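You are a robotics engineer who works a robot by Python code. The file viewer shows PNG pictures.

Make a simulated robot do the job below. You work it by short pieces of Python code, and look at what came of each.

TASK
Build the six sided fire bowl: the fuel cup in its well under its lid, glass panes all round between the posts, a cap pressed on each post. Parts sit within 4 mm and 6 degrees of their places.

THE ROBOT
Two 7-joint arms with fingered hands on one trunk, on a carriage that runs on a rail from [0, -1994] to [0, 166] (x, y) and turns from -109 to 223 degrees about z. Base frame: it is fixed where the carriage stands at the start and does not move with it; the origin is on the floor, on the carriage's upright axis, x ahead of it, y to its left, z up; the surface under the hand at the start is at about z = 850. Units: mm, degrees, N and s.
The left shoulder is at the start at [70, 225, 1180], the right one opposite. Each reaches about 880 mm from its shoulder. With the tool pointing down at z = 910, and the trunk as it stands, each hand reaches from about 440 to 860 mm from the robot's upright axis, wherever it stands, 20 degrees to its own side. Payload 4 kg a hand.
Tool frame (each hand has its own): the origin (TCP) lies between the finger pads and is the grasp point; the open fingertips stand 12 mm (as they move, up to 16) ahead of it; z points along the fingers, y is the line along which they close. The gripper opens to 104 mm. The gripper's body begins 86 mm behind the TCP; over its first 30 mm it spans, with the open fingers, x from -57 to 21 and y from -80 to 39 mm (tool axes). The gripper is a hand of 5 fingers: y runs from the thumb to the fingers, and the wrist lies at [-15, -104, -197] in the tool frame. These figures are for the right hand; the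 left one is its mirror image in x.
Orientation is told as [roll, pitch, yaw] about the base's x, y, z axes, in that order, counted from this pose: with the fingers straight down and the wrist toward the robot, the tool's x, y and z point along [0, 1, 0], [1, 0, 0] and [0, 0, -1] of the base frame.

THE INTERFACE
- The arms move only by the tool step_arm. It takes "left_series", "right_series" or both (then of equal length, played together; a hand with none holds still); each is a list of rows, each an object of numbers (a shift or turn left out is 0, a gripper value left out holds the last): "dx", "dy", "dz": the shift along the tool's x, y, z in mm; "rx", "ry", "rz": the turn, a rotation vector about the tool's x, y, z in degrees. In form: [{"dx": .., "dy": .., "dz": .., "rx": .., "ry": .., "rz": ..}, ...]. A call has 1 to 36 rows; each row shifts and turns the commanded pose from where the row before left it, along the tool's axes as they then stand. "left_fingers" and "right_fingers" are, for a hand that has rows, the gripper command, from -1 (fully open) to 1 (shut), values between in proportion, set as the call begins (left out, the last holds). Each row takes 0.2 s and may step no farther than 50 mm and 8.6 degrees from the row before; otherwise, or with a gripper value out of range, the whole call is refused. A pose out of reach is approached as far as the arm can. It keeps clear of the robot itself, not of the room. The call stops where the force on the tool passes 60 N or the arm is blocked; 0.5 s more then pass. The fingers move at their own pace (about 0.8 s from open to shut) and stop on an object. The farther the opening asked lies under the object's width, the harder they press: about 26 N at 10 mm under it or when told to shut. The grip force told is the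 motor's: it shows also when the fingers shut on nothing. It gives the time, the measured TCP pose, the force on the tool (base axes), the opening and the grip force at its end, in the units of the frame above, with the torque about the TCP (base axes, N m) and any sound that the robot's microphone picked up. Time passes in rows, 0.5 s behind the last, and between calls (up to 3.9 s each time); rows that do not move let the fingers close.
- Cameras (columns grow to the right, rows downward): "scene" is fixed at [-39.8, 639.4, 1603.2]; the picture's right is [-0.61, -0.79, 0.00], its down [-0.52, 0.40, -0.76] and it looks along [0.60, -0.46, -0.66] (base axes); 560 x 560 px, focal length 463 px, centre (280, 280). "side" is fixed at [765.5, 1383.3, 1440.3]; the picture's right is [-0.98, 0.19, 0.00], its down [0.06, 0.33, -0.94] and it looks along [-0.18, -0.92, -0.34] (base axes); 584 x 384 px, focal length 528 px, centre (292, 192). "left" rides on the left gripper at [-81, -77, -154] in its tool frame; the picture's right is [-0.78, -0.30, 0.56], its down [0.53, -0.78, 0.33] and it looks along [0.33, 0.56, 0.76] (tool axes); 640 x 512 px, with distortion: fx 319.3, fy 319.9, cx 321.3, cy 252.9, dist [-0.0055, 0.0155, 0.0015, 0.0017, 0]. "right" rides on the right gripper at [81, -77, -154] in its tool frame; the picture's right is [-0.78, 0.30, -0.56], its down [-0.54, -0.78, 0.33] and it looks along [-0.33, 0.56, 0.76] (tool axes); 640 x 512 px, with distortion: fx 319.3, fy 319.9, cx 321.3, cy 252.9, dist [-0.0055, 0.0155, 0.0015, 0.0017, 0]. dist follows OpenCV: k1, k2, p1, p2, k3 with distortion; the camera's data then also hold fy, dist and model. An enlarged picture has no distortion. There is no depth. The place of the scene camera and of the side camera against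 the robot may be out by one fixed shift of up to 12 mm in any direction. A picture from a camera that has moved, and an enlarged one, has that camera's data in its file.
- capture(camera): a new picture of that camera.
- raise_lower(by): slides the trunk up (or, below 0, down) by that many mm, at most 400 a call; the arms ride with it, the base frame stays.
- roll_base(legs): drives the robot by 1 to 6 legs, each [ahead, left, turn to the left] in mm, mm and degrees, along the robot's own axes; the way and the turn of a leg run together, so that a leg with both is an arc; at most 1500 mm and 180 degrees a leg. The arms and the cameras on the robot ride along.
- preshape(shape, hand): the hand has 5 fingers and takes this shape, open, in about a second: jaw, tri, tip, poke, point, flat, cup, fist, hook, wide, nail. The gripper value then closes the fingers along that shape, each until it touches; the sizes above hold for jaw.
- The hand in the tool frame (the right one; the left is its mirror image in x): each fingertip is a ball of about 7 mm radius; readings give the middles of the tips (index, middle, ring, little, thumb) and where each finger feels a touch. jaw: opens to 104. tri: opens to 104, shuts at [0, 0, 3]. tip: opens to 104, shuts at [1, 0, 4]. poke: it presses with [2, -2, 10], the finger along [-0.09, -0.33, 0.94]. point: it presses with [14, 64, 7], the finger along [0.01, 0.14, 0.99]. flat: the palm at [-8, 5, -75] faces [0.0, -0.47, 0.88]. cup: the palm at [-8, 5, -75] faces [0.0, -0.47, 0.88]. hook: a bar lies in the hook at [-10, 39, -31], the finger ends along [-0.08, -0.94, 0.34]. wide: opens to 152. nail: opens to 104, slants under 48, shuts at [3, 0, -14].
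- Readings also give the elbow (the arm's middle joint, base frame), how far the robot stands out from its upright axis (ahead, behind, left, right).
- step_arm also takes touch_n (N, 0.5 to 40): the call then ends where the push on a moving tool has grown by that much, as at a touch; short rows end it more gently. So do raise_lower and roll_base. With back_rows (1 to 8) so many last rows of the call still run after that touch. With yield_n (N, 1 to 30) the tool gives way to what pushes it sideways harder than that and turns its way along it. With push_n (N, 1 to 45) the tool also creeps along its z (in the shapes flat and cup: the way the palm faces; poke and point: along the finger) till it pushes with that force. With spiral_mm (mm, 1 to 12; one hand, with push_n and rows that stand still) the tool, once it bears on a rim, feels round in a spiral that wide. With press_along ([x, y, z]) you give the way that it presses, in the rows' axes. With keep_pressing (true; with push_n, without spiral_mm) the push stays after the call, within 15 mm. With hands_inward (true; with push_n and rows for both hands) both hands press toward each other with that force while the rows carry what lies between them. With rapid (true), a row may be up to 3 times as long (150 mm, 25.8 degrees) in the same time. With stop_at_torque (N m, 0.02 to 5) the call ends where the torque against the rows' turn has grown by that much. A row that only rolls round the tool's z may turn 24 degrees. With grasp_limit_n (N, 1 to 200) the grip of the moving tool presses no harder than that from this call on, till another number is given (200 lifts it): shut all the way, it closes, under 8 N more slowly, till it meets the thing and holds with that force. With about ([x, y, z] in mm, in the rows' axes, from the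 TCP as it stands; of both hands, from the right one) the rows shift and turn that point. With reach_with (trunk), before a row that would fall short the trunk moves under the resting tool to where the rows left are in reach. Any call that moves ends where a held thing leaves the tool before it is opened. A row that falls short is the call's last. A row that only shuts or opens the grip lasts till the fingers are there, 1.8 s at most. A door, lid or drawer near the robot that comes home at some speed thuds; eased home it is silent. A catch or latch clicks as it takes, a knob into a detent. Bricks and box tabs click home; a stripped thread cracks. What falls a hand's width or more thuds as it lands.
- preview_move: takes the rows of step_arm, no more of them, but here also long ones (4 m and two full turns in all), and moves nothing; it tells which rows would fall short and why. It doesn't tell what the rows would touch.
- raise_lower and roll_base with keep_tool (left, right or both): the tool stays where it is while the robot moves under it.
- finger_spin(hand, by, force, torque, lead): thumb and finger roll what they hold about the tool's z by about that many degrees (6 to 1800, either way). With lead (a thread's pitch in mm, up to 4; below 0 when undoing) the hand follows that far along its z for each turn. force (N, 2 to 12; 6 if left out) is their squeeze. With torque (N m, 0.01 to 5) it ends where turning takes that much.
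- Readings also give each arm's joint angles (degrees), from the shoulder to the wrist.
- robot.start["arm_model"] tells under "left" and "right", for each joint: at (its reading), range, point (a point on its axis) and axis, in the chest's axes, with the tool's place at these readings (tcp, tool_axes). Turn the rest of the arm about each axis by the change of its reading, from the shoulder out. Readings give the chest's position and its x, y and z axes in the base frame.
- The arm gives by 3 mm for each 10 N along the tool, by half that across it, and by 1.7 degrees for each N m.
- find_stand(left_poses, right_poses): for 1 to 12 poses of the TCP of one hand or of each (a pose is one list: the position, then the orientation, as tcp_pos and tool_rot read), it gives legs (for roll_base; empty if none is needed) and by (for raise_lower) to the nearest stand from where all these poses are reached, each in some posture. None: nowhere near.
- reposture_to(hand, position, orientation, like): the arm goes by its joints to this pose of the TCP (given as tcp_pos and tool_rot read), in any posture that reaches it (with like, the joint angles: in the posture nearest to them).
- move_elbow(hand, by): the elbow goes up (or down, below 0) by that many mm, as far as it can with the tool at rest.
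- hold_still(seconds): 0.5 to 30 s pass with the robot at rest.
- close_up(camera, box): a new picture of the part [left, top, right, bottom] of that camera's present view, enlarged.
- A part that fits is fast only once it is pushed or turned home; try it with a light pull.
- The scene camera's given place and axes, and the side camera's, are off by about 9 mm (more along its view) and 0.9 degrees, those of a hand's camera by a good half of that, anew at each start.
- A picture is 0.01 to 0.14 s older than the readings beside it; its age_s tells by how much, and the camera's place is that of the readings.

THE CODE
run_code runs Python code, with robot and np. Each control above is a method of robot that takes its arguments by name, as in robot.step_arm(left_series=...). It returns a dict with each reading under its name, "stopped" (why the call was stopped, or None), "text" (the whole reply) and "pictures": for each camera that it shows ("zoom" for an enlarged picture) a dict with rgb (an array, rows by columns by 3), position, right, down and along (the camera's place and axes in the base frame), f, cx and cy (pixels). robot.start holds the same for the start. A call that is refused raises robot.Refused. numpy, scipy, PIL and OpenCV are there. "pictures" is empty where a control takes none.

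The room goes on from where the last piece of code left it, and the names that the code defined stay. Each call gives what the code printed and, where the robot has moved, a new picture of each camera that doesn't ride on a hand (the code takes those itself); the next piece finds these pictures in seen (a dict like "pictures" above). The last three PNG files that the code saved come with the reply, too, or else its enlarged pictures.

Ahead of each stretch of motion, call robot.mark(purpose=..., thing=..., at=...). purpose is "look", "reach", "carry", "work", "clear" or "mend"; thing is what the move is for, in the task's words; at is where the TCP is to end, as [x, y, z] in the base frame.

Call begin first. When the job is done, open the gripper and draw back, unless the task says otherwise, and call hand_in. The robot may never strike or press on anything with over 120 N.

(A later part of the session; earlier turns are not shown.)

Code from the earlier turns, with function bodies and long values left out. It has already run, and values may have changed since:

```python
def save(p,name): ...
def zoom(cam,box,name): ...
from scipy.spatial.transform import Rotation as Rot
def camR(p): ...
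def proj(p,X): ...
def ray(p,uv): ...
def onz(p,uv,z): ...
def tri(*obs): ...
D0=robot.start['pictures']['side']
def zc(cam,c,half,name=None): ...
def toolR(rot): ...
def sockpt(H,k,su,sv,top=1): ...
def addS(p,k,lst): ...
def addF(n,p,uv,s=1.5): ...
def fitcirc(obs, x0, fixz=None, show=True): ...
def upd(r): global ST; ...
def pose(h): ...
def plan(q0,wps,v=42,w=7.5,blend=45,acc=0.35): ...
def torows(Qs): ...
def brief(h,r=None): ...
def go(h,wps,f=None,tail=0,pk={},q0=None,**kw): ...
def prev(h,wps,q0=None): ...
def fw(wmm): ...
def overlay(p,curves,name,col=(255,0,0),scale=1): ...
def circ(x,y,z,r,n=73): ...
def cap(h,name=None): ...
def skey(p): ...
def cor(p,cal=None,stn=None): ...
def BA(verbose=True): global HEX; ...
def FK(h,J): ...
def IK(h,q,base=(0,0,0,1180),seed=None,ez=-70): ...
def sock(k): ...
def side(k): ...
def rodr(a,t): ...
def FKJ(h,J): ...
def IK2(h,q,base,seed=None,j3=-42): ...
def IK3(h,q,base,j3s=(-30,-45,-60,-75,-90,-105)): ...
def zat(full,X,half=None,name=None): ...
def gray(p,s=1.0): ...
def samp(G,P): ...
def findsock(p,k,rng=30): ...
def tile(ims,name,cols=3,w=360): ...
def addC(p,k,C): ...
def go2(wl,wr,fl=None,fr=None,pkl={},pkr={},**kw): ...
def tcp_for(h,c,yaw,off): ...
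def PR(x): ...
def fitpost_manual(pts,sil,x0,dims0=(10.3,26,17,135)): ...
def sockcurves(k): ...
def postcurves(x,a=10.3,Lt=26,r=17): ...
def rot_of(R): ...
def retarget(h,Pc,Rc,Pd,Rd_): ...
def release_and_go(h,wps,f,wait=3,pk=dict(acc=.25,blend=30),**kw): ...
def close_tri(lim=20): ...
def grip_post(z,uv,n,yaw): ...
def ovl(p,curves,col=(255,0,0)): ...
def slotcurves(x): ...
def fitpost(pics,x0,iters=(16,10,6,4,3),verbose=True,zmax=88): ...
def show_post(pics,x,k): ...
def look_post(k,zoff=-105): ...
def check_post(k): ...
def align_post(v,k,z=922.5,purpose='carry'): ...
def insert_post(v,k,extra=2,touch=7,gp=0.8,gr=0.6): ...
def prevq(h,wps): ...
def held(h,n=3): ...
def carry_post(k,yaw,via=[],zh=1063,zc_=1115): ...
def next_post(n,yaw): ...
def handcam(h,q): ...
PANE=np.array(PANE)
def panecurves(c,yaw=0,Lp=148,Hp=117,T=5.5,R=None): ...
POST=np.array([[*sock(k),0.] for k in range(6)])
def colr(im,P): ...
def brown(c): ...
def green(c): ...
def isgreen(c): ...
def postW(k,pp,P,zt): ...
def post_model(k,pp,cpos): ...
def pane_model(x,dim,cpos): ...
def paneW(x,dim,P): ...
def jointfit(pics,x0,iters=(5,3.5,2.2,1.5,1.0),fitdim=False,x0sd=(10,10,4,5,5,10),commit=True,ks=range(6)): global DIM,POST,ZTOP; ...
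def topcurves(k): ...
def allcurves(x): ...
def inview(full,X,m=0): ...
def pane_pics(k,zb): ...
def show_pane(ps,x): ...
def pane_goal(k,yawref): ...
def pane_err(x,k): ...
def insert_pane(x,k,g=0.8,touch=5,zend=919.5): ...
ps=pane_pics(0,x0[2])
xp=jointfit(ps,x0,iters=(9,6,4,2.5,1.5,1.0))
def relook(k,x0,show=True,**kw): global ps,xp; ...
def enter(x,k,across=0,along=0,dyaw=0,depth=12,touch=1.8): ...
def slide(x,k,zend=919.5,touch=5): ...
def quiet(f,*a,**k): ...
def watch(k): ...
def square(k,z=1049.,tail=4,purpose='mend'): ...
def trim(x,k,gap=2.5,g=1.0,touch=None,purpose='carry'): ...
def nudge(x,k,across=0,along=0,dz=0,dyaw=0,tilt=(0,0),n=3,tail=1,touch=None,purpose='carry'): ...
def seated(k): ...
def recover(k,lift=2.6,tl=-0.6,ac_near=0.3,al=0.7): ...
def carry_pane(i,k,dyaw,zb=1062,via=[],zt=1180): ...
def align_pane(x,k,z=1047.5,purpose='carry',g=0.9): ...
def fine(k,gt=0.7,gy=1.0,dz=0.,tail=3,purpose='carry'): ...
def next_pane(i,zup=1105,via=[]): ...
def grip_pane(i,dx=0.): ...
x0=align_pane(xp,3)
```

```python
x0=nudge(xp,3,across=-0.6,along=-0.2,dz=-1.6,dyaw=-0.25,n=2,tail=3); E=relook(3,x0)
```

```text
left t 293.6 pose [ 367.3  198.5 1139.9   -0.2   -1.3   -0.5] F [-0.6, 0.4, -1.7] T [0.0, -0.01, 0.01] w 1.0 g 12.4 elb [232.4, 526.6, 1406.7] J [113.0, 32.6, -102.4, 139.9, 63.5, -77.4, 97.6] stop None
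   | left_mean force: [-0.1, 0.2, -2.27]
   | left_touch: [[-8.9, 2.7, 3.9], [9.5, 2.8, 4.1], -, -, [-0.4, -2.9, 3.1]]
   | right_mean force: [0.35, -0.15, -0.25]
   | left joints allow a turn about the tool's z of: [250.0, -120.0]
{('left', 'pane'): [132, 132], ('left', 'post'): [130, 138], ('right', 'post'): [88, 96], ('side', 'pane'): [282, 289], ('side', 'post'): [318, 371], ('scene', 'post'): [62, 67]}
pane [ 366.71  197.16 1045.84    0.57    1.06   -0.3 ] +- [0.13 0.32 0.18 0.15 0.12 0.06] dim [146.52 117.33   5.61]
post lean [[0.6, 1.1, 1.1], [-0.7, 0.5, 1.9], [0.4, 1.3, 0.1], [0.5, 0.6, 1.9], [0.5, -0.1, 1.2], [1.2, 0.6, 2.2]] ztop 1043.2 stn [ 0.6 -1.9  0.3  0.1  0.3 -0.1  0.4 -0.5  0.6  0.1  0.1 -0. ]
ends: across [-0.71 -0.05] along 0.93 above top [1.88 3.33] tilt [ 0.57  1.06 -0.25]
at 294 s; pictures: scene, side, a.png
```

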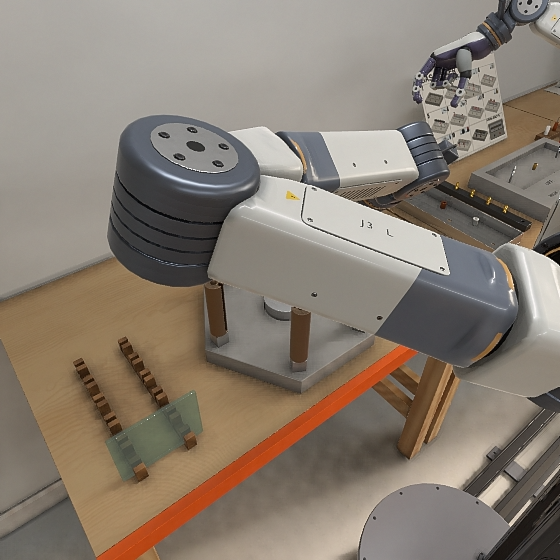

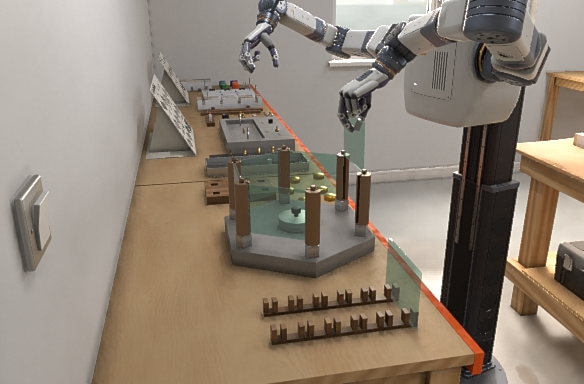

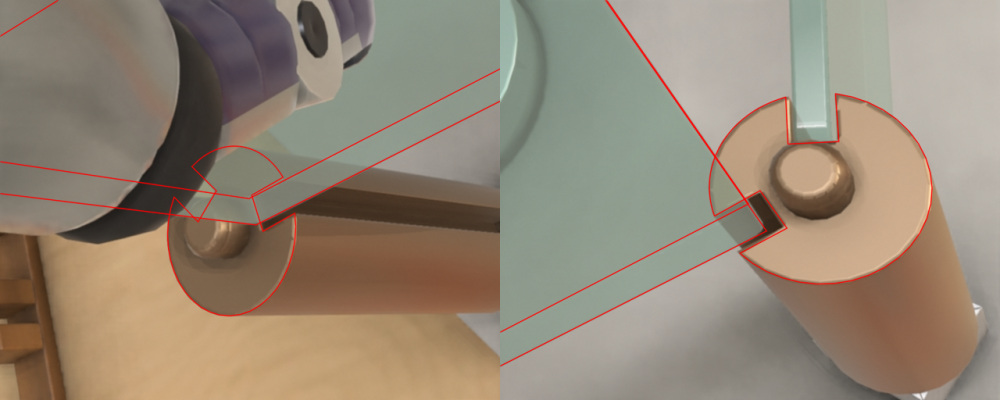

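```python
x0=enter(xp,3,across=0.12,along=-0.1,dyaw=0.05,depth=7,touch=1.6); E=relook(3,x0)
```

```text
left t 295.4 pose [ 369.6  197.9 1128.7   -0.2   -1.3   -0.6] F [-0.5, 0.1, -3.0] T [0.02, -0.04, 0.0] w 1.0 g 12.1 elb [238.1, 523.6, 1403.6] J [112.3, 32.0, -104.0, 139.9, 61.6, -76.9, 98.7] stop None
   | left_touch: [[-9.2, 3.1, 4.3], [9.1, 2.8, 4.1], -, -, [0.0, -2.4, 2.7]]
   | left joints allow a turn about the tool's z of: [250.0, -80.0]
{('left', 'pane'): [126, 127], ('left', 'post'): [113, 127], ('right', 'post'): [90, 96], ('side', 'pane'): [268, 269], ('side', 'post'): [313, 360], ('scene', 'post'): [62, 68]}
pane [ 367.25  196.48 1036.89    0.66    1.21   -0.15] +- [0.14 0.33 0.18 0.16 0.12 0.07] dim [146.52 117.33   5.61]
post lean [[0.6, 1.1, 1.1], [-0.7, 0.5, 1.9], [0.4, 1.4, 0.1], [0.5, 0.5, 1.7], [0.4, -0.0, 1.1], [1.1, 0.6, 2.2]] ztop 1043.1 stn [ 0.4 -1.8  1.5  0.1  0.2 -0.1  0.4 -0.5  0.7  0.1  0.1 -0. ]
ends: across [0.05 0.34] along 0.25 above top [-7.09 -5.4 ] tilt [ 0.66  1.21 -0.11]
at 295 s; pictures: scene, side, a.png
```

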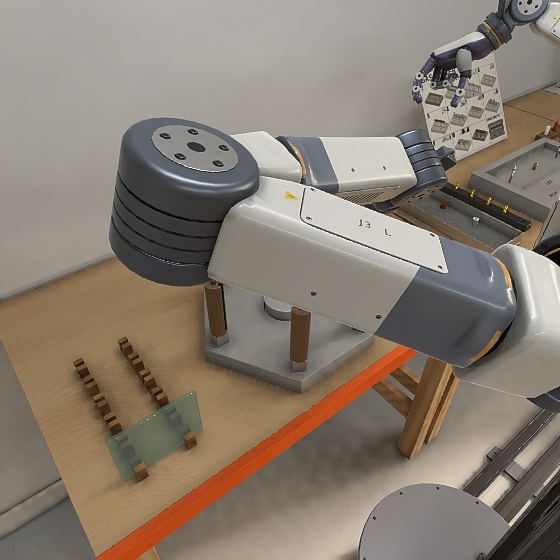

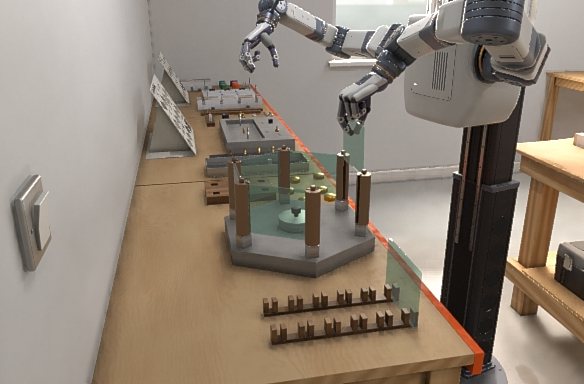

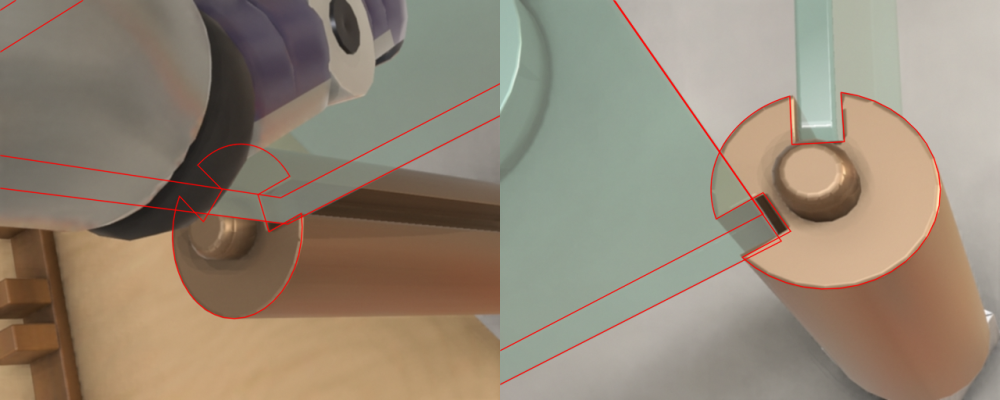

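```python
x0=slide(xp,3,touch=4); print(x0); seated(3)
```

```text
left t 301.1 pose [ 368.   199.  1017.    -1.2   -2.4   -0.4] F [0.4, 0.3, -2.5] T [0.0, 0.0, 0.0] w 1.7 g 12.2 elb [266.1, 516.8, 1324.3] J [96.0, 29.4, -116.8, 138.6, 34.5, -77.3, 107.1] stop stopped in row 25 (left hand): the force on the tool changed by as much as was asked; the commanded pose now lies on the row's line, as far along as the tool got
   | left_touch: [[-8.8, 2.1, 3.5], [8.5, 2.0, 3.7], -, -, [-0.3, -3.8, 2.6]]
   | left joints allow a turn about the tool's z of: [60.0, -70.0]
   | stopped in row 25 (left hand): the force on the tool changed by as much as was asked; the commanded pose now lies on the row's line, as far along as the tool got
[366.98 196.39 925.19   0.     0.    -0.02]
at 301 s; pictures: scene, side, a.png
```

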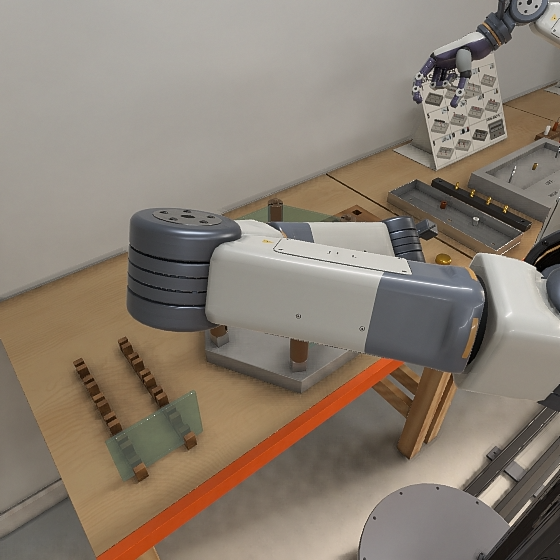

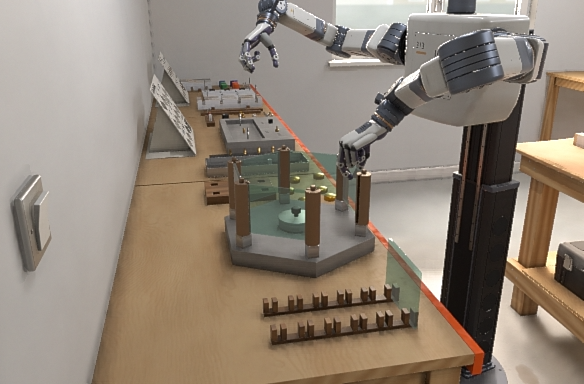

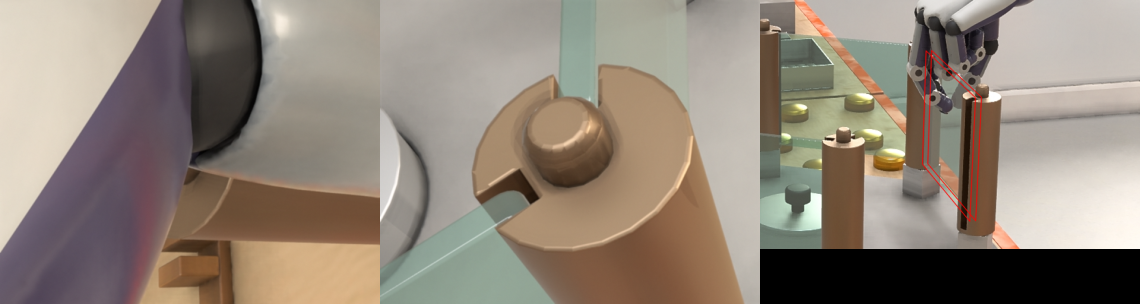

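```python
print(PANE[5])
import inspect
ok=next_pane(5,via=[[415,350,1112,0,0,0,42]]); print(ok)
```

```text
[380.14 556.63 974.86]
['every row is in reach']
left t 307.1 pose [378.8 557.5 953.6   0.   -0.3  -0.1] F [-0.3, -0.5, -0.2] T [-0.04, 0.0, 0.01] w 28.8 g 0.0 elb [-4.8, 631.6, 1293.7] J [92.2, 80.5, -119.7, 109.6, 60.4, -29.4, 30.5] stop None
   | left joints allow a turn about the tool's z of: [0.0, -150.0]
True
at 307 s; pictures: scene, side, a.png
```

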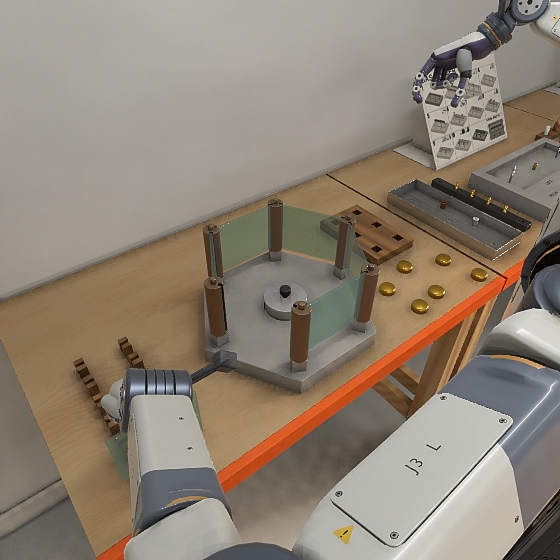

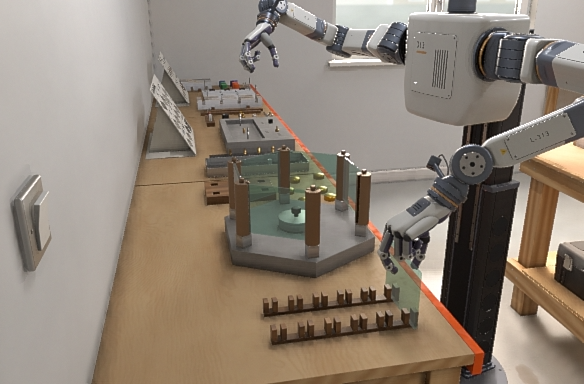

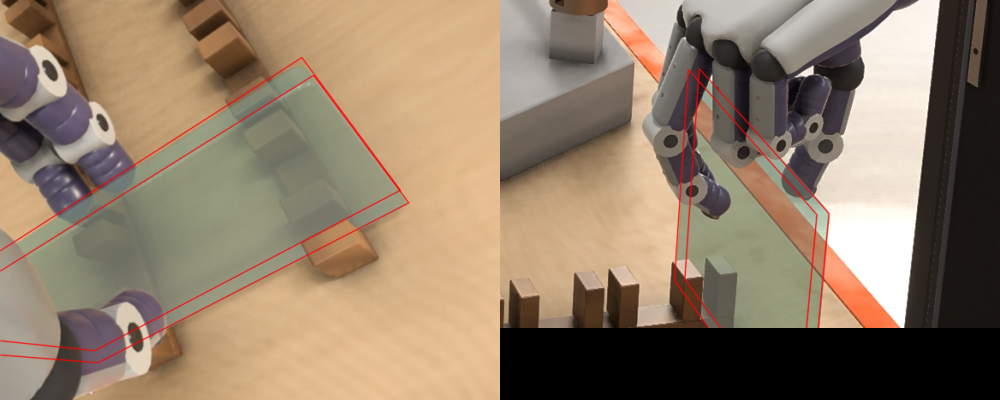

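```python
grip_pane(5)
Lx=cap('left'); z=zc('left',(400,290),130); d=zat(D0,[380,556,960],60); cs=panecurves([*PANE[5][:2],857.5],Lp=146.5)
tile([ovl(z,cs),ovl(d,cs)],'a.png',cols=2,w=500)
```

```text
left t 309.6 pose [378.5 557.8 954.1   0.4  -0.2   0.3] F [1.4, 0.4, 0.6] T [0.04, -0.06, 0.0] w 0.0 g 12.1 elb [-4.8, 631.6, 1293.7] J [92.2, 80.6, -119.5, 109.7, 60.0, -29.9, 31.0] stop None
   | left_mean force: [0.26, -0.26, 0.07]
   | left_touch: [[-9.7, -0.5, 5.2], [8.9, -0.7, 3.2], -, -, [0.5, -6.9, 3.1]]
   | right_mean force: [-0.04, 0.14, -0.04]
   | left joints allow a turn about the tool's z of: [0.0, -150.0]
at 310 s; pictures: scene, side, a.png
```

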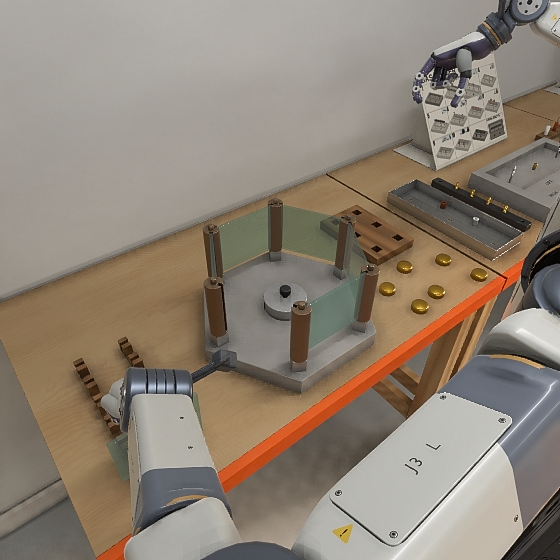

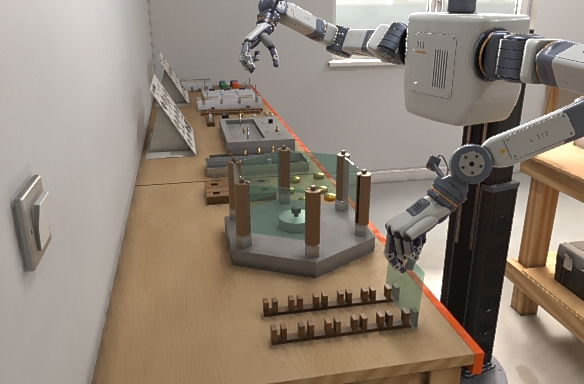

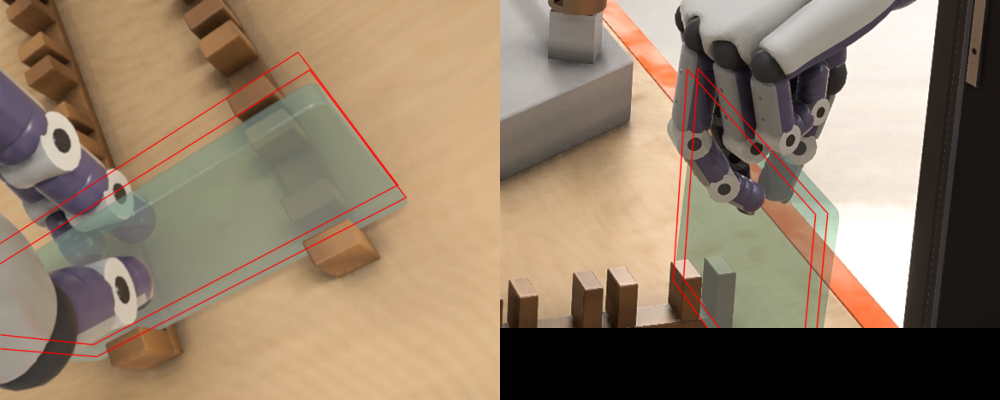

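```python
x0=carry_pane(5,2,-60); print(x0)
if x0 is not None: E=relook(2,x0,iters=(9,6,4,2.5,1.5,1.0))
```

```text
['every row is in reach']
left t 314.7 pose [ 439.6  321.9 1158.5   -0.1    0.1  -60.1] F [-0.1, 0.4, -2.8] T [0.03, -0.01, 0.01] w 0.0 g 11.6 elb [134.7, 604.5, 1354.6] J [106.5, 54.7, -101.2, 109.2, 115.4, -55.3, -26.7] stop None
   | left_mean force: [-0.2, -0.41, -2.96]
   | left_touch: [[-8.5, -2.3, 3.7], [9.8, 1.0, 5.0], -, -, [-0.2, -7.1, 3.0]]
   | right_mean force: [0.22, 0.08, -0.02]
   | left joints allow a turn about the tool's z of: [160.0, -200.0]
[ 438.21  319.94 1062.      0.      0.    -60.  ]
{('left', 'pane'): [75, 77], ('left', 'post'): [137, 159], ('right', 'post'): [95, 117], ('side', 'pane'): [289, 297], ('side', 'post'): [272, 287], ('scene', 'pane'): [209, 215], ('scene', 'post'): [75, 92]}
pane [ 433.9   323.33 1061.4    -0.62    2.71  -68.36] +- [0.11 0.12 0.1  0.09 0.09 0.08] dim [146.51 117.33   5.61]
post lean [[0.9, 1.2, 1.1], [-0.3, 0.8, 1.2], [0.3, 0.8, 0.7], [0.2, 0.0, 0.1], [0.8, 0.4, 1.1], [1.3, 0.9, 2.3]] ztop 1043.3 stn [ 0.3  0.6  0.3  0.2  0.1  0.   0.6 -0.6  0.3  0.2  0.1 -0.1]
ends: across [-15.72   5.99] along -2.44 above top [21.59 14.57] tilt [-2.71  0.63 -8.54]
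at 315 s; pictures: scene, side, a.png
```

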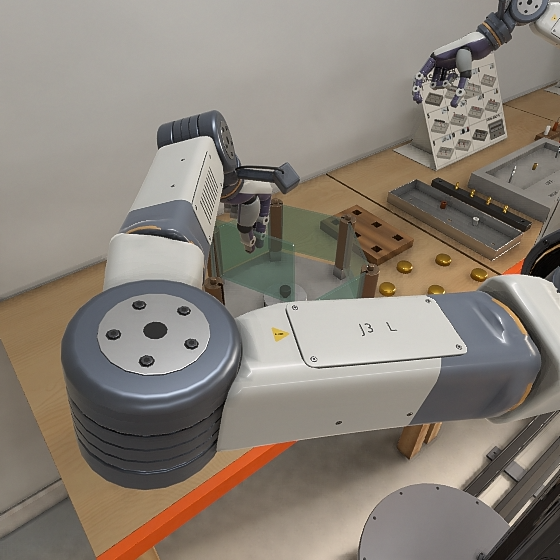

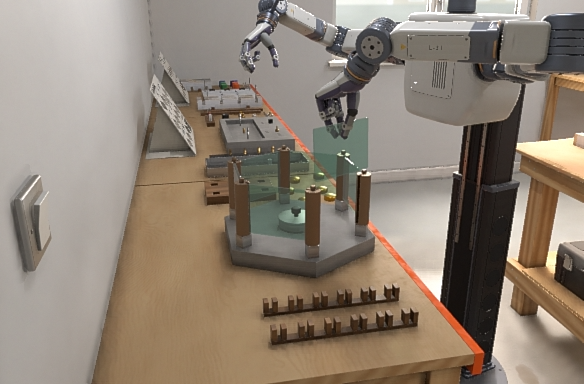

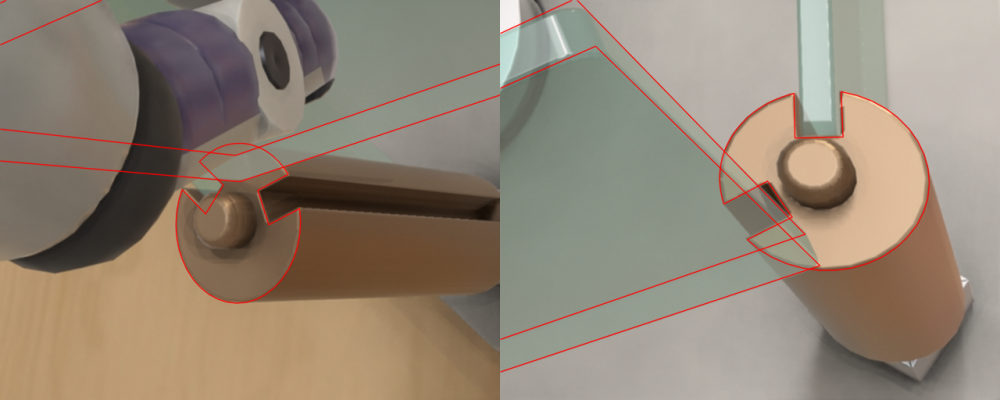

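```python
x0=align_pane(xp,2,z=1050.5,g=0.95); E=relook(2,x0,iters=(6,4,2.5,1.5,1.0))
```

```text
to [ 440.35  318.43 1147.73    2.43   -0.67  -52.  ]
left t 317.2 pose [ 439.9  317.4 1146.3    2.1   -0.8  -52. ] F [0.3, -0.1, -1.8] T [0.01, -0.02, 0.01] w 0.0 g 11.7 elb [127.9, 606.1, 1362.3] J [109.8, 56.0, -106.0, 114.8, 106.3, -48.4, -13.3] stop None
   | left_mean force: [0.08, 0.17, -2.27]
   | left_touch: [[-7.8, -0.7, 4.2], [8.8, 0.6, 4.1], -, -, [-1.0, -5.4, 3.2]]
   | right_mean force: [0.29, 0.05, 0.07]
   | left joints allow a turn about the tool's z of: [170.0, -190.0]
{('left', 'pane'): [61, 91], ('left', 'post'): [97, 117], ('right', 'post'): [103, 117], ('side', 'pane'): [317, 321], ('side', 'post'): [265, 291], ('scene', 'pane'): [155, 162], ('scene', 'post'): [61, 63]}
pane [ 438.37  319.78 1050.21   -0.35   -0.18  -56.34] +- [0.11 0.16 0.12 0.11 0.09 0.07] dim [146.52 117.33   5.61]
post lean [[1.0, 1.2, 1.2], [0.0, 0.8, 1.2], [0.3, 1.2, 0.9], [0.3, 0.4, -0.9], [1.0, 0.5, 1.1], [1.4, 1.0, 2.3]] ztop 1043.3 stn [ 1.  -0.6  1.1  0.   0.1  0.   0.4 -0.4  0.4  0.2  0.1 -0.1]
ends: across [ 5.14 -3.64] along -0.59 above top [6.94 6.84] tilt [-0.03 -0.39  3.44]
at 317 s; pictures: scene, side, a.png
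```

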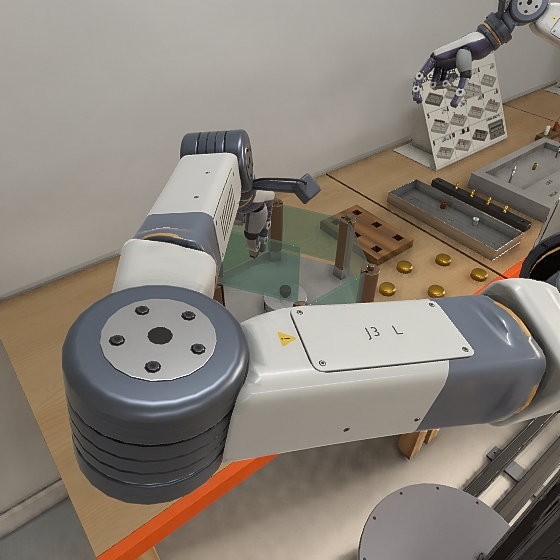

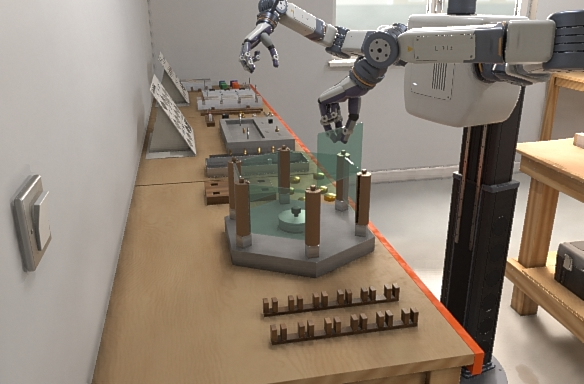

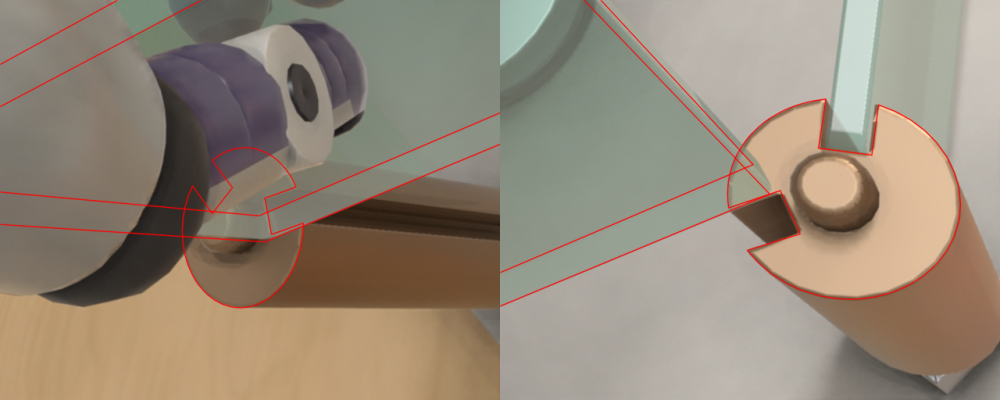

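```python
r=upd(robot.hold_still(seconds=1.5)); brief('left',r); E=relook(2,xp,iters=(6,4,2.5,1.5,1.0))
```

```text
left t 318.7 pose [ 439.9  317.5 1146.4    2.1   -0.9  -52. ] F [0.2, -0.5, -2.1] T [-0.05, 0.01, 0.02] w 0.0 g 11.6 elb [127.9, 606.1, 1362.3] J [109.8, 56.0, -106.0, 114.8, 106.3, -48.4, -13.3] stop None
   | left_mean force: [0.27, -0.04, -2.42]
   | left_touch: [[-7.2, -1.2, 4.2], [8.7, 0.5, 3.4], -, -, [-1.2, -5.9, 3.8]]
   | right_mean force: [0.16, 0.28, -0.04]
{('left', 'pane'): [79, 100], ('left', 'post'): [96, 112], ('right', 'post'): [103, 115], ('side', 'pane'): [306, 313], ('side', 'post'): [262, 288], ('scene', 'pane'): [153, 158], ('scene', 'post'): [60, 63]}
pane [ 437.92  321.17 1050.7     0.43    0.08  -56.2 ] +- [0.11 0.16 0.12 0.11 0.09 0.07] dim [146.52 117.33   5.61]
post lean [[1.1, 1.2, 1.3], [0.2, 0.9, 1.2], [0.3, 1.3, 1.0], [0.3, 0.4, -1.3], [1.1, 0.6, 1.1], [1.5, 1.1, 2.3]] ztop 1043.3 stn [ 0.6 -0.7  1.2  0.1  0.   0.1  0.5 -0.5  0.5  0.2  0.1 -0.2]
ends: across [ 3.93 -5.15] along -0.3 above top [7.18 7.62] tilt [0.16 0.4  3.55]
at 319 s; pictures: scene, side, a.png
```

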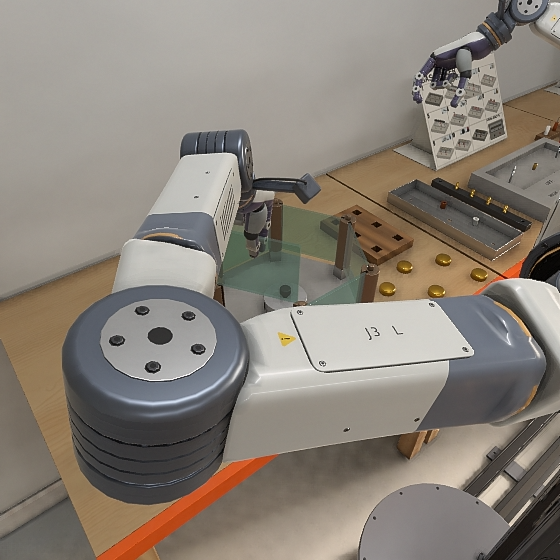

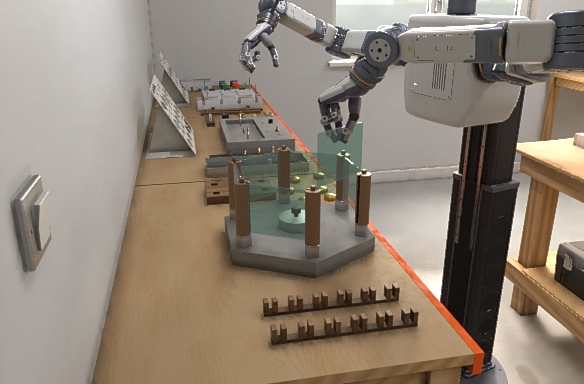

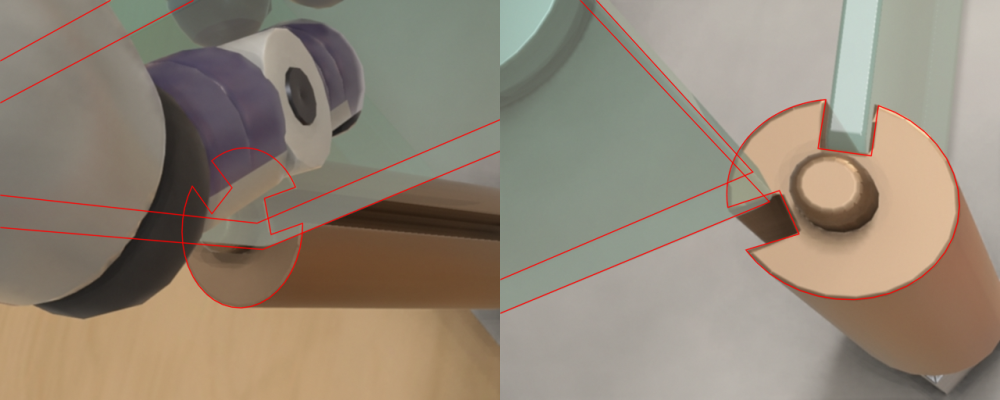

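```python
cv=allcurves(xp); print(len(ps),[p['rgb'].shape for p in ps]); tile([ovl(p,cv) for p in ps],'a.png',cols=3,w=560)
```

```text
14 [(512, 640, 3), (512, 640, 3), (512, 640, 3), (512, 640, 3), (512, 640, 3), (512, 640, 3), (512, 640, 3), (512, 640, 3), (384, 584, 3), (384, 584, 3), (384, 584, 3), (560, 560, 3), (560, 560, 3), (384, 584, 3)]
at 319 s; pictures: none, as the robot has not moved
```

View /tmp/a.png

```text
The path /tmp/a.png does not exist. Please provide a valid path.
```

```python
cv=allcurves(xp); tile([ovl(ps[i],cv) for i in (0,1,2,3,4,5,9,10,11)],'b.png',cols=3,w=480)
```

```text
at 319 s; pictures: b.png
```

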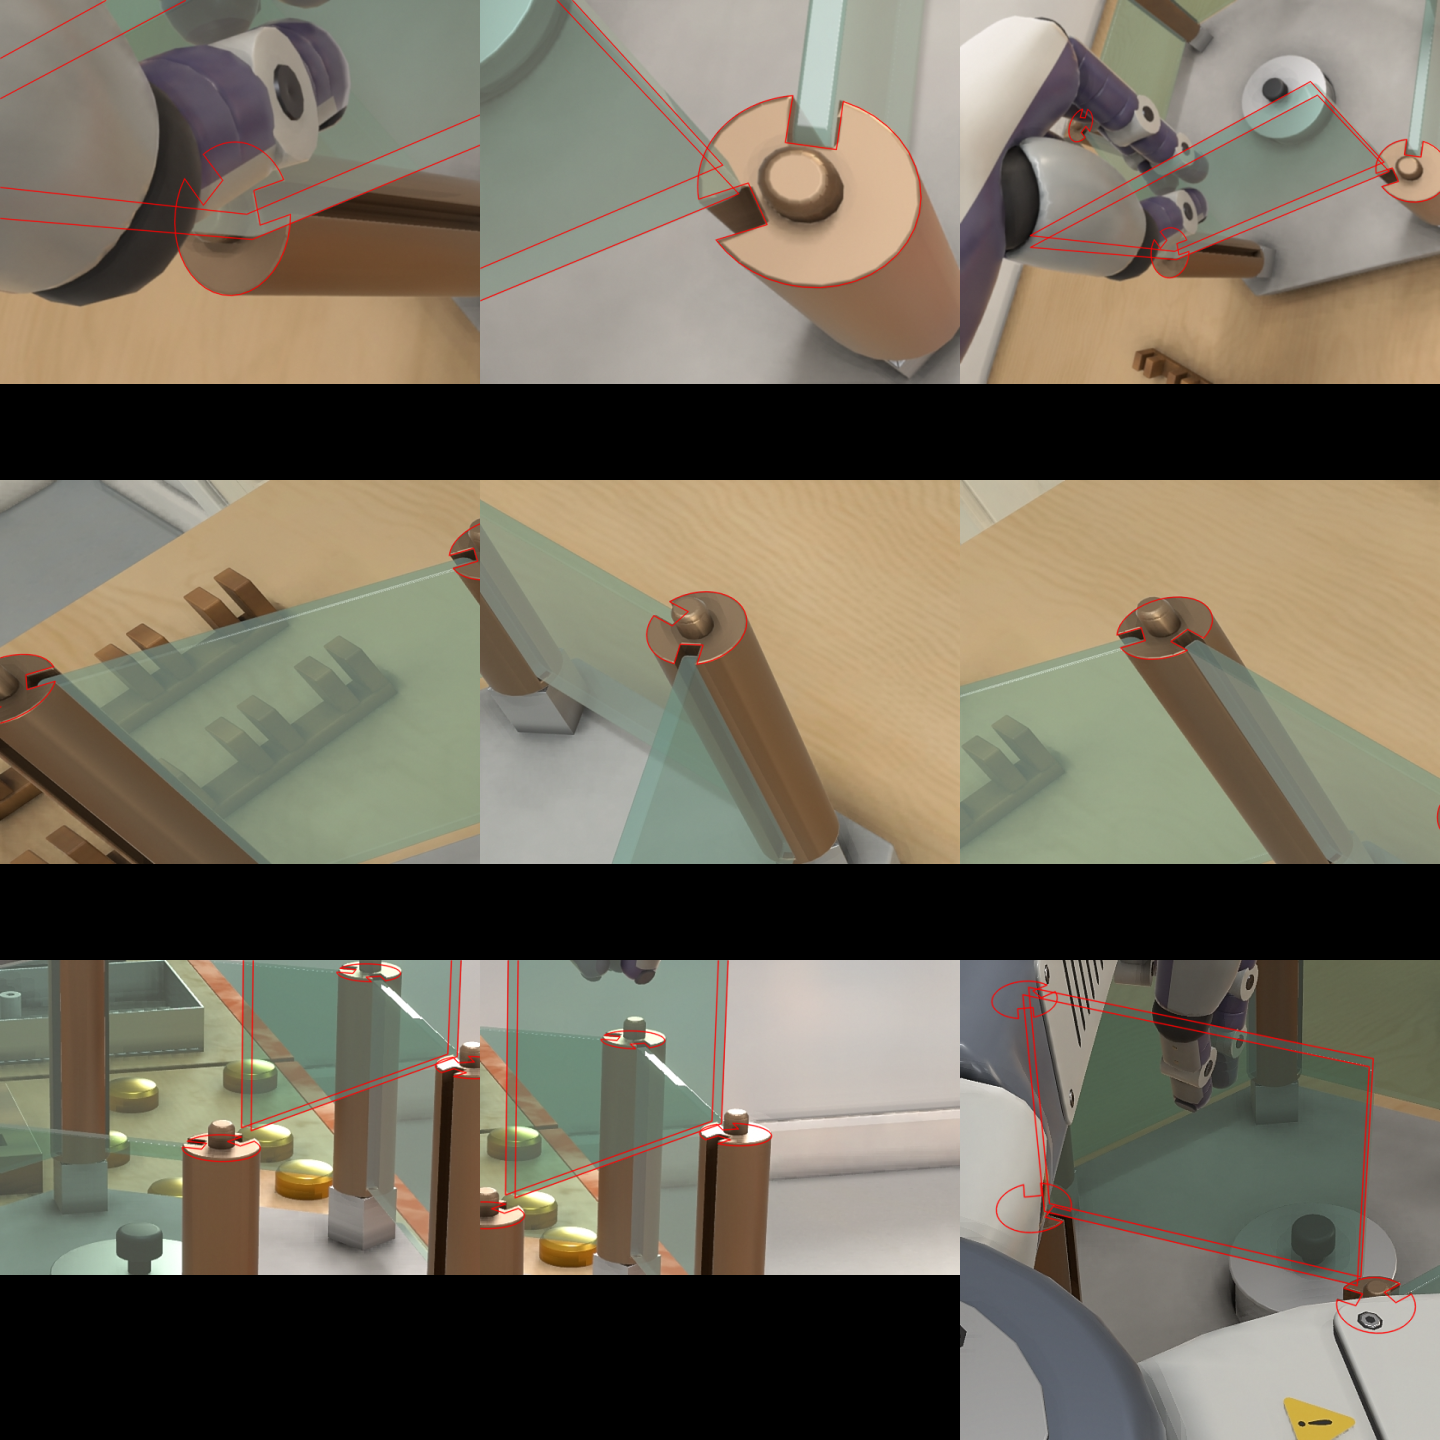

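```python
old=ps; E=relook(2,xp,show=False,iters=(4,2.5,1.5,1.0)); cv=allcurves(xp)
tile([old[1]['rgb'],ps[1]['rgb'],ovl(ps[1],cv),ovl(ps[0],cv)],'b.png',cols=2,w=640)
```

```text
{('left', 'pane'): [67, 96], ('left', 'post'): [95, 107], ('right', 'post'): [103, 115], ('side', 'pane'): [304, 313], ('side', 'post'): [263, 288], ('scene', 'pane'): [153, 158], ('scene', 'post'): [58, 64]}
pane [ 437.9   321.09 1050.65    0.42    0.08  -56.2 ] +- [0.11 0.17 0.12 0.12 0.09 0.07] dim [146.52 117.33   5.61]
post lean [[1.1, 1.1, 1.4], [0.2, 0.9, 1.2], [0.3, 1.4, 1.0], [0.3, 0.5, -1.4], [1.1, 0.7, 1.1], [1.5, 1.1, 2.4]] ztop 1043.3 stn [ 0.8 -0.5  1.2  0.1  0.1  0.1  0.5 -0.4  0.4  0.2  0.2 -0.2]
ends: across [ 4.05 -5.04] along -0.43 above top [7.15 7.59] tilt [0.16 0.4  3.56]
at 319 s; pictures: b.png
```

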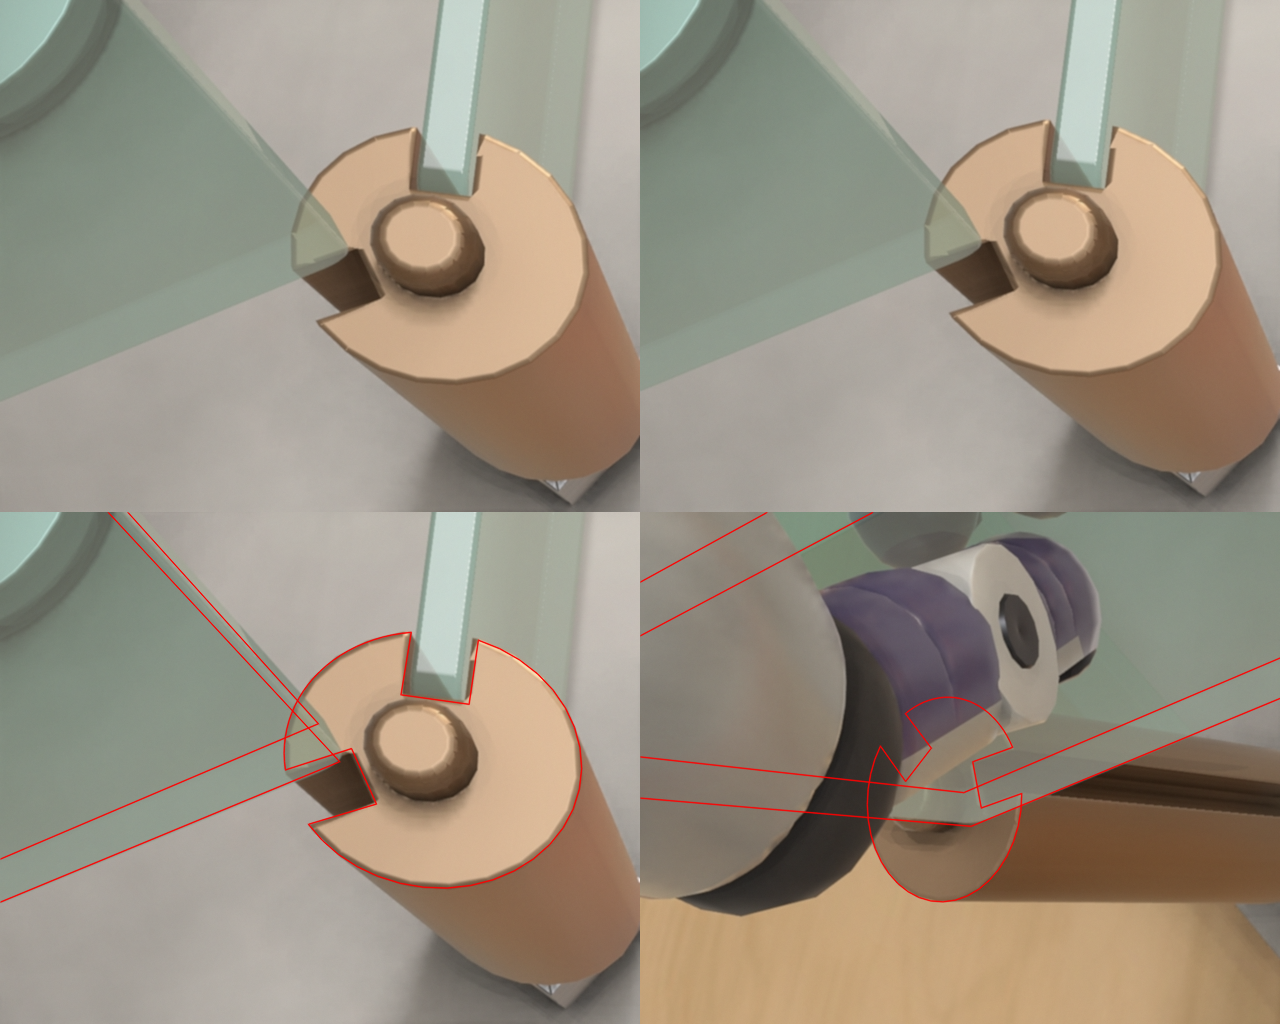

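```python
xt=jointfit(ps,xp,fitdim=True,commit=False,iters=(3,2,1.5,1.0)); pane_err(xt,2)
print(POST[2],POST[3],np.linalg.norm(POST[2,:2]-POST[3,:2]),np.linalg.norm(sock(2)-sock(3)))
```

```text
{('left', 'pane'): [69, 99], ('left', 'post'): [97, 108], ('right', 'post'): [103, 115], ('side', 'pane'): [311, 327], ('side', 'post'): [265, 292], ('scene', 'pane'): [152, 163], ('scene', 'post'): [61, 66]}
pane [ 437.65  320.6  1050.62    0.51    0.19  -56.39] +- [0.14 0.35 0.16 0.16 0.12 0.12] dim [145.44 116.64   6.  ]
post lean [[1.1, 1.1, 1.4], [0.2, 0.8, 1.2], [0.3, 1.3, 1.1], [0.3, 0.6, -1.5], [1.1, 0.7, 1.1], [1.5, 1.1, 2.4]] ztop 1043.3 stn [ 0.9 -0.6  1.3  0.1  0.1  0.   0.5 -0.5  0.5  0.2  0.2 -0.2]
ends: across [ 4.12 -4.51] along -0.89 above top [7.18 7.5 ] tilt [0.11 0.54 3.38]
[510.12 362.61   1.02] [366.92 279.15  -1.44] 165.74013200637953 165.3066975088729
at 319 s; pictures: none, as the robot has not moved
```

```python
x0=nudge(xp,2,across=0.35,along=0.7,dz=-2.8,dyaw=-3.45,tilt=(0,-0.3),n=4,tail=4); x0[5]-=3.45; E=relook(2,x0,show=False); cv=allcurves(xp)
tile([ps[1]['rgb'],ps[0]['rgb'],ovl(ps[1],cv),ovl(ps[0],cv)],'b.png',cols=2,w=560)
```

```text
left t 320.4 pose [ 439.5  318.4 1143.4    2.3   -0.9  -55.3] F [0.2, 0.3, -3.6] T [-0.02, -0.01, 0.02] w 0.0 g 12.1 elb [131.0, 603.0, 1355.6] J [108.5, 55.9, -105.0, 113.8, 108.6, -49.2, -18.5] stop None
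   | left_mean force: [-0.05, -0.1, -2.71]
   | left_touch: [[-6.3, -1.0, 4.9], [9.6, 1.1, 3.8], -, -, [0.0, -6.8, 3.1]]
   | right_mean force: [0.11, -0.22, 0.23]
   | left joints allow a turn about the tool's z of: [170.0, -170.0]
{('left', 'pane'): [77, 94], ('left', 'post'): [93, 110], ('right', 'post'): [102, 117], ('side', 'pane'): [310, 325], ('side', 'post'): [257, 287], ('scene', 'pane'): [131, 165], ('scene', 'post'): [63, 72]}
pane [ 437.83  322.21 1047.53    0.78   -0.11  -59.96] +- [0.13 0.19 0.13 0.12 0.1  0.08] dim [146.51 117.33   5.61]
post lean [[1.1, 1.2, 1.3], [0.2, 0.9, 1.2], [0.3, 1.4, 1.2], [0.2, 0.3, -1.6], [1.1, 0.7, 1.1], [1.5, 1.1, 2.4]] ztop 1043.2 stn [-0.4 -1.1  1.1  0.1 -0.1  0.1  0.5 -0.5  0.4  0.2  0.2 -0.1]
ends: across [-1.86 -1.25] along 0.17 above top [3.67 4.92] tilt [ 0.49  0.62 -0.23]
at 320 s; pictures: scene, side, b.png
```

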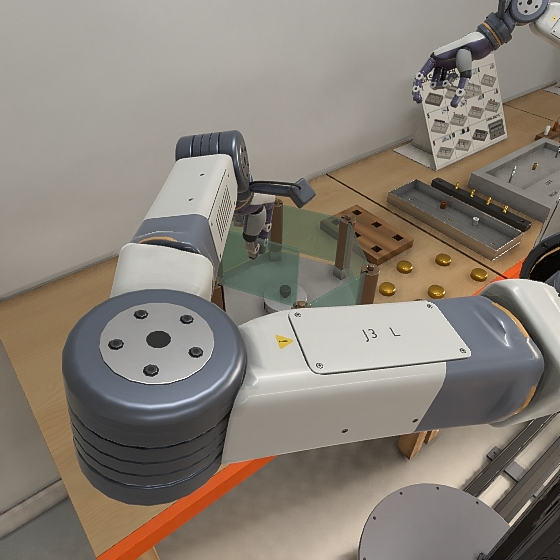

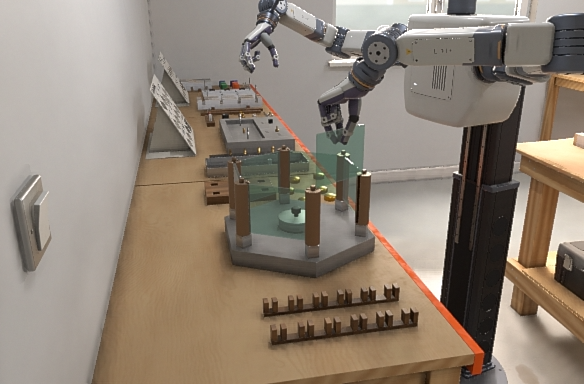

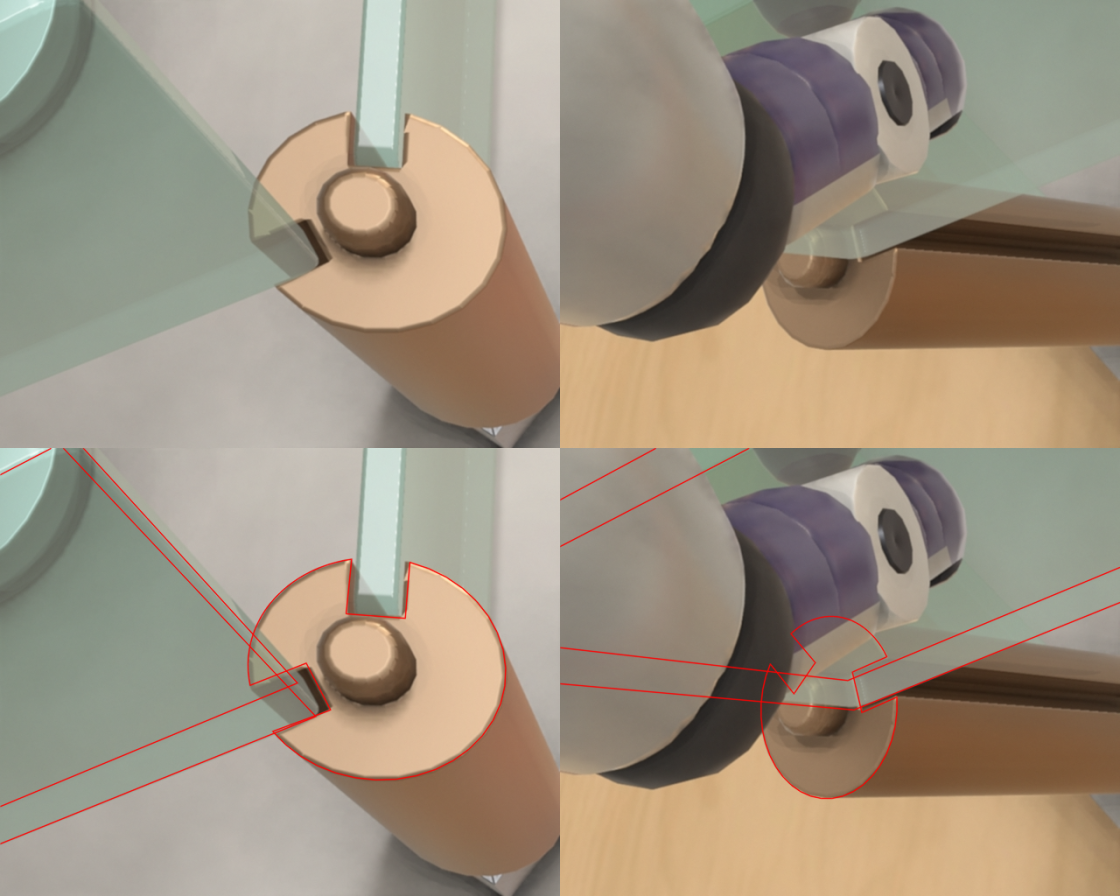

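```python
def inhand():
    c=cor(ps[0]); q=pose('left'); R=toolR(q[3:]); print('in hand',(R.T@(xp[:3]-q[:3])).round(1),Rot.from_matrix(R.T@PR(xp)@toolR([0,0,0])).as_rotvec(degrees=True).round(2))
inhand()
x0=nudge(xp,2,across=1.3,along=0.3,dz=-1.3,dyaw=0.15,tilt=(-0.2,0),n=2,tail=3); E=relook(2,x0,show=False); inhand(); cv=allcurves(xp)
tile([ps[1]['rgb'],ps[0]['rgb'],ovl(ps[1],cv),ovl(ps[0],cv)],'b.png',cols=2,w=500)
```

```text
in hand [-3.  -5.6 95.7] [ 1.4  -1.82  4.7 ]
left t 321.5 pose [ 439.9  317.3 1141.9    2.3   -0.9  -55.3] F [0.0, -0.2, -2.3] T [0.01, -0.04, -0.04] w 0.0 g 12.1 elb [132.9, 605.3, 1358.7] J [108.3, 55.6, -105.0, 113.6, 108.4, -49.1, -18.4] stop None
   | left_mean force: [0.15, -0.16, -2.86]
   | left_touch: [[-7.6, -1.5, 3.9], [9.1, 0.5, 4.2], -, -, [-0.2, -5.5, 2.6]]
   | right_mean force: [-0.16, 0.3, 0.03]
   | left joints allow a turn about the tool's z of: [170.0, -170.0]
{('left', 'pane'): [64, 96], ('left', 'post'): [97, 119], ('right', 'post'): [104, 115], ('side', 'pane'): [311, 327], ('side', 'post'): [257, 285], ('scene', 'pane'): [144, 166], ('scene', 'post'): [61, 67]}
pane [ 438.81  320.85 1046.08    0.8    -0.03  -59.97] +- [0.12 0.19 0.12 0.11 0.09 0.08] dim [146.51 117.33   5.61]
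post lean [[1.1, 1.2, 1.4], [0.2, 0.9, 1.2], [0.4, 1.2, 1.3], [0.2, 0.2, -1.5], [1.1, 0.7, 1.1], [1.5, 1.1, 2.5]] ztop 1043.3 stn [-0.2 -0.4  1.   0.2  0.   0.1  0.4 -0.4  0.5  0.2  0.2 -0.2]
ends: across [-0.3   0.28] along 0.35 above top [2.27 3.36] tilt [ 0.43  0.68 -0.23]
in hand [-2.7 -5.1 95.7] [ 1.47 -1.88  4.7 ]
at 322 s; pictures: scene, side, b.png
```

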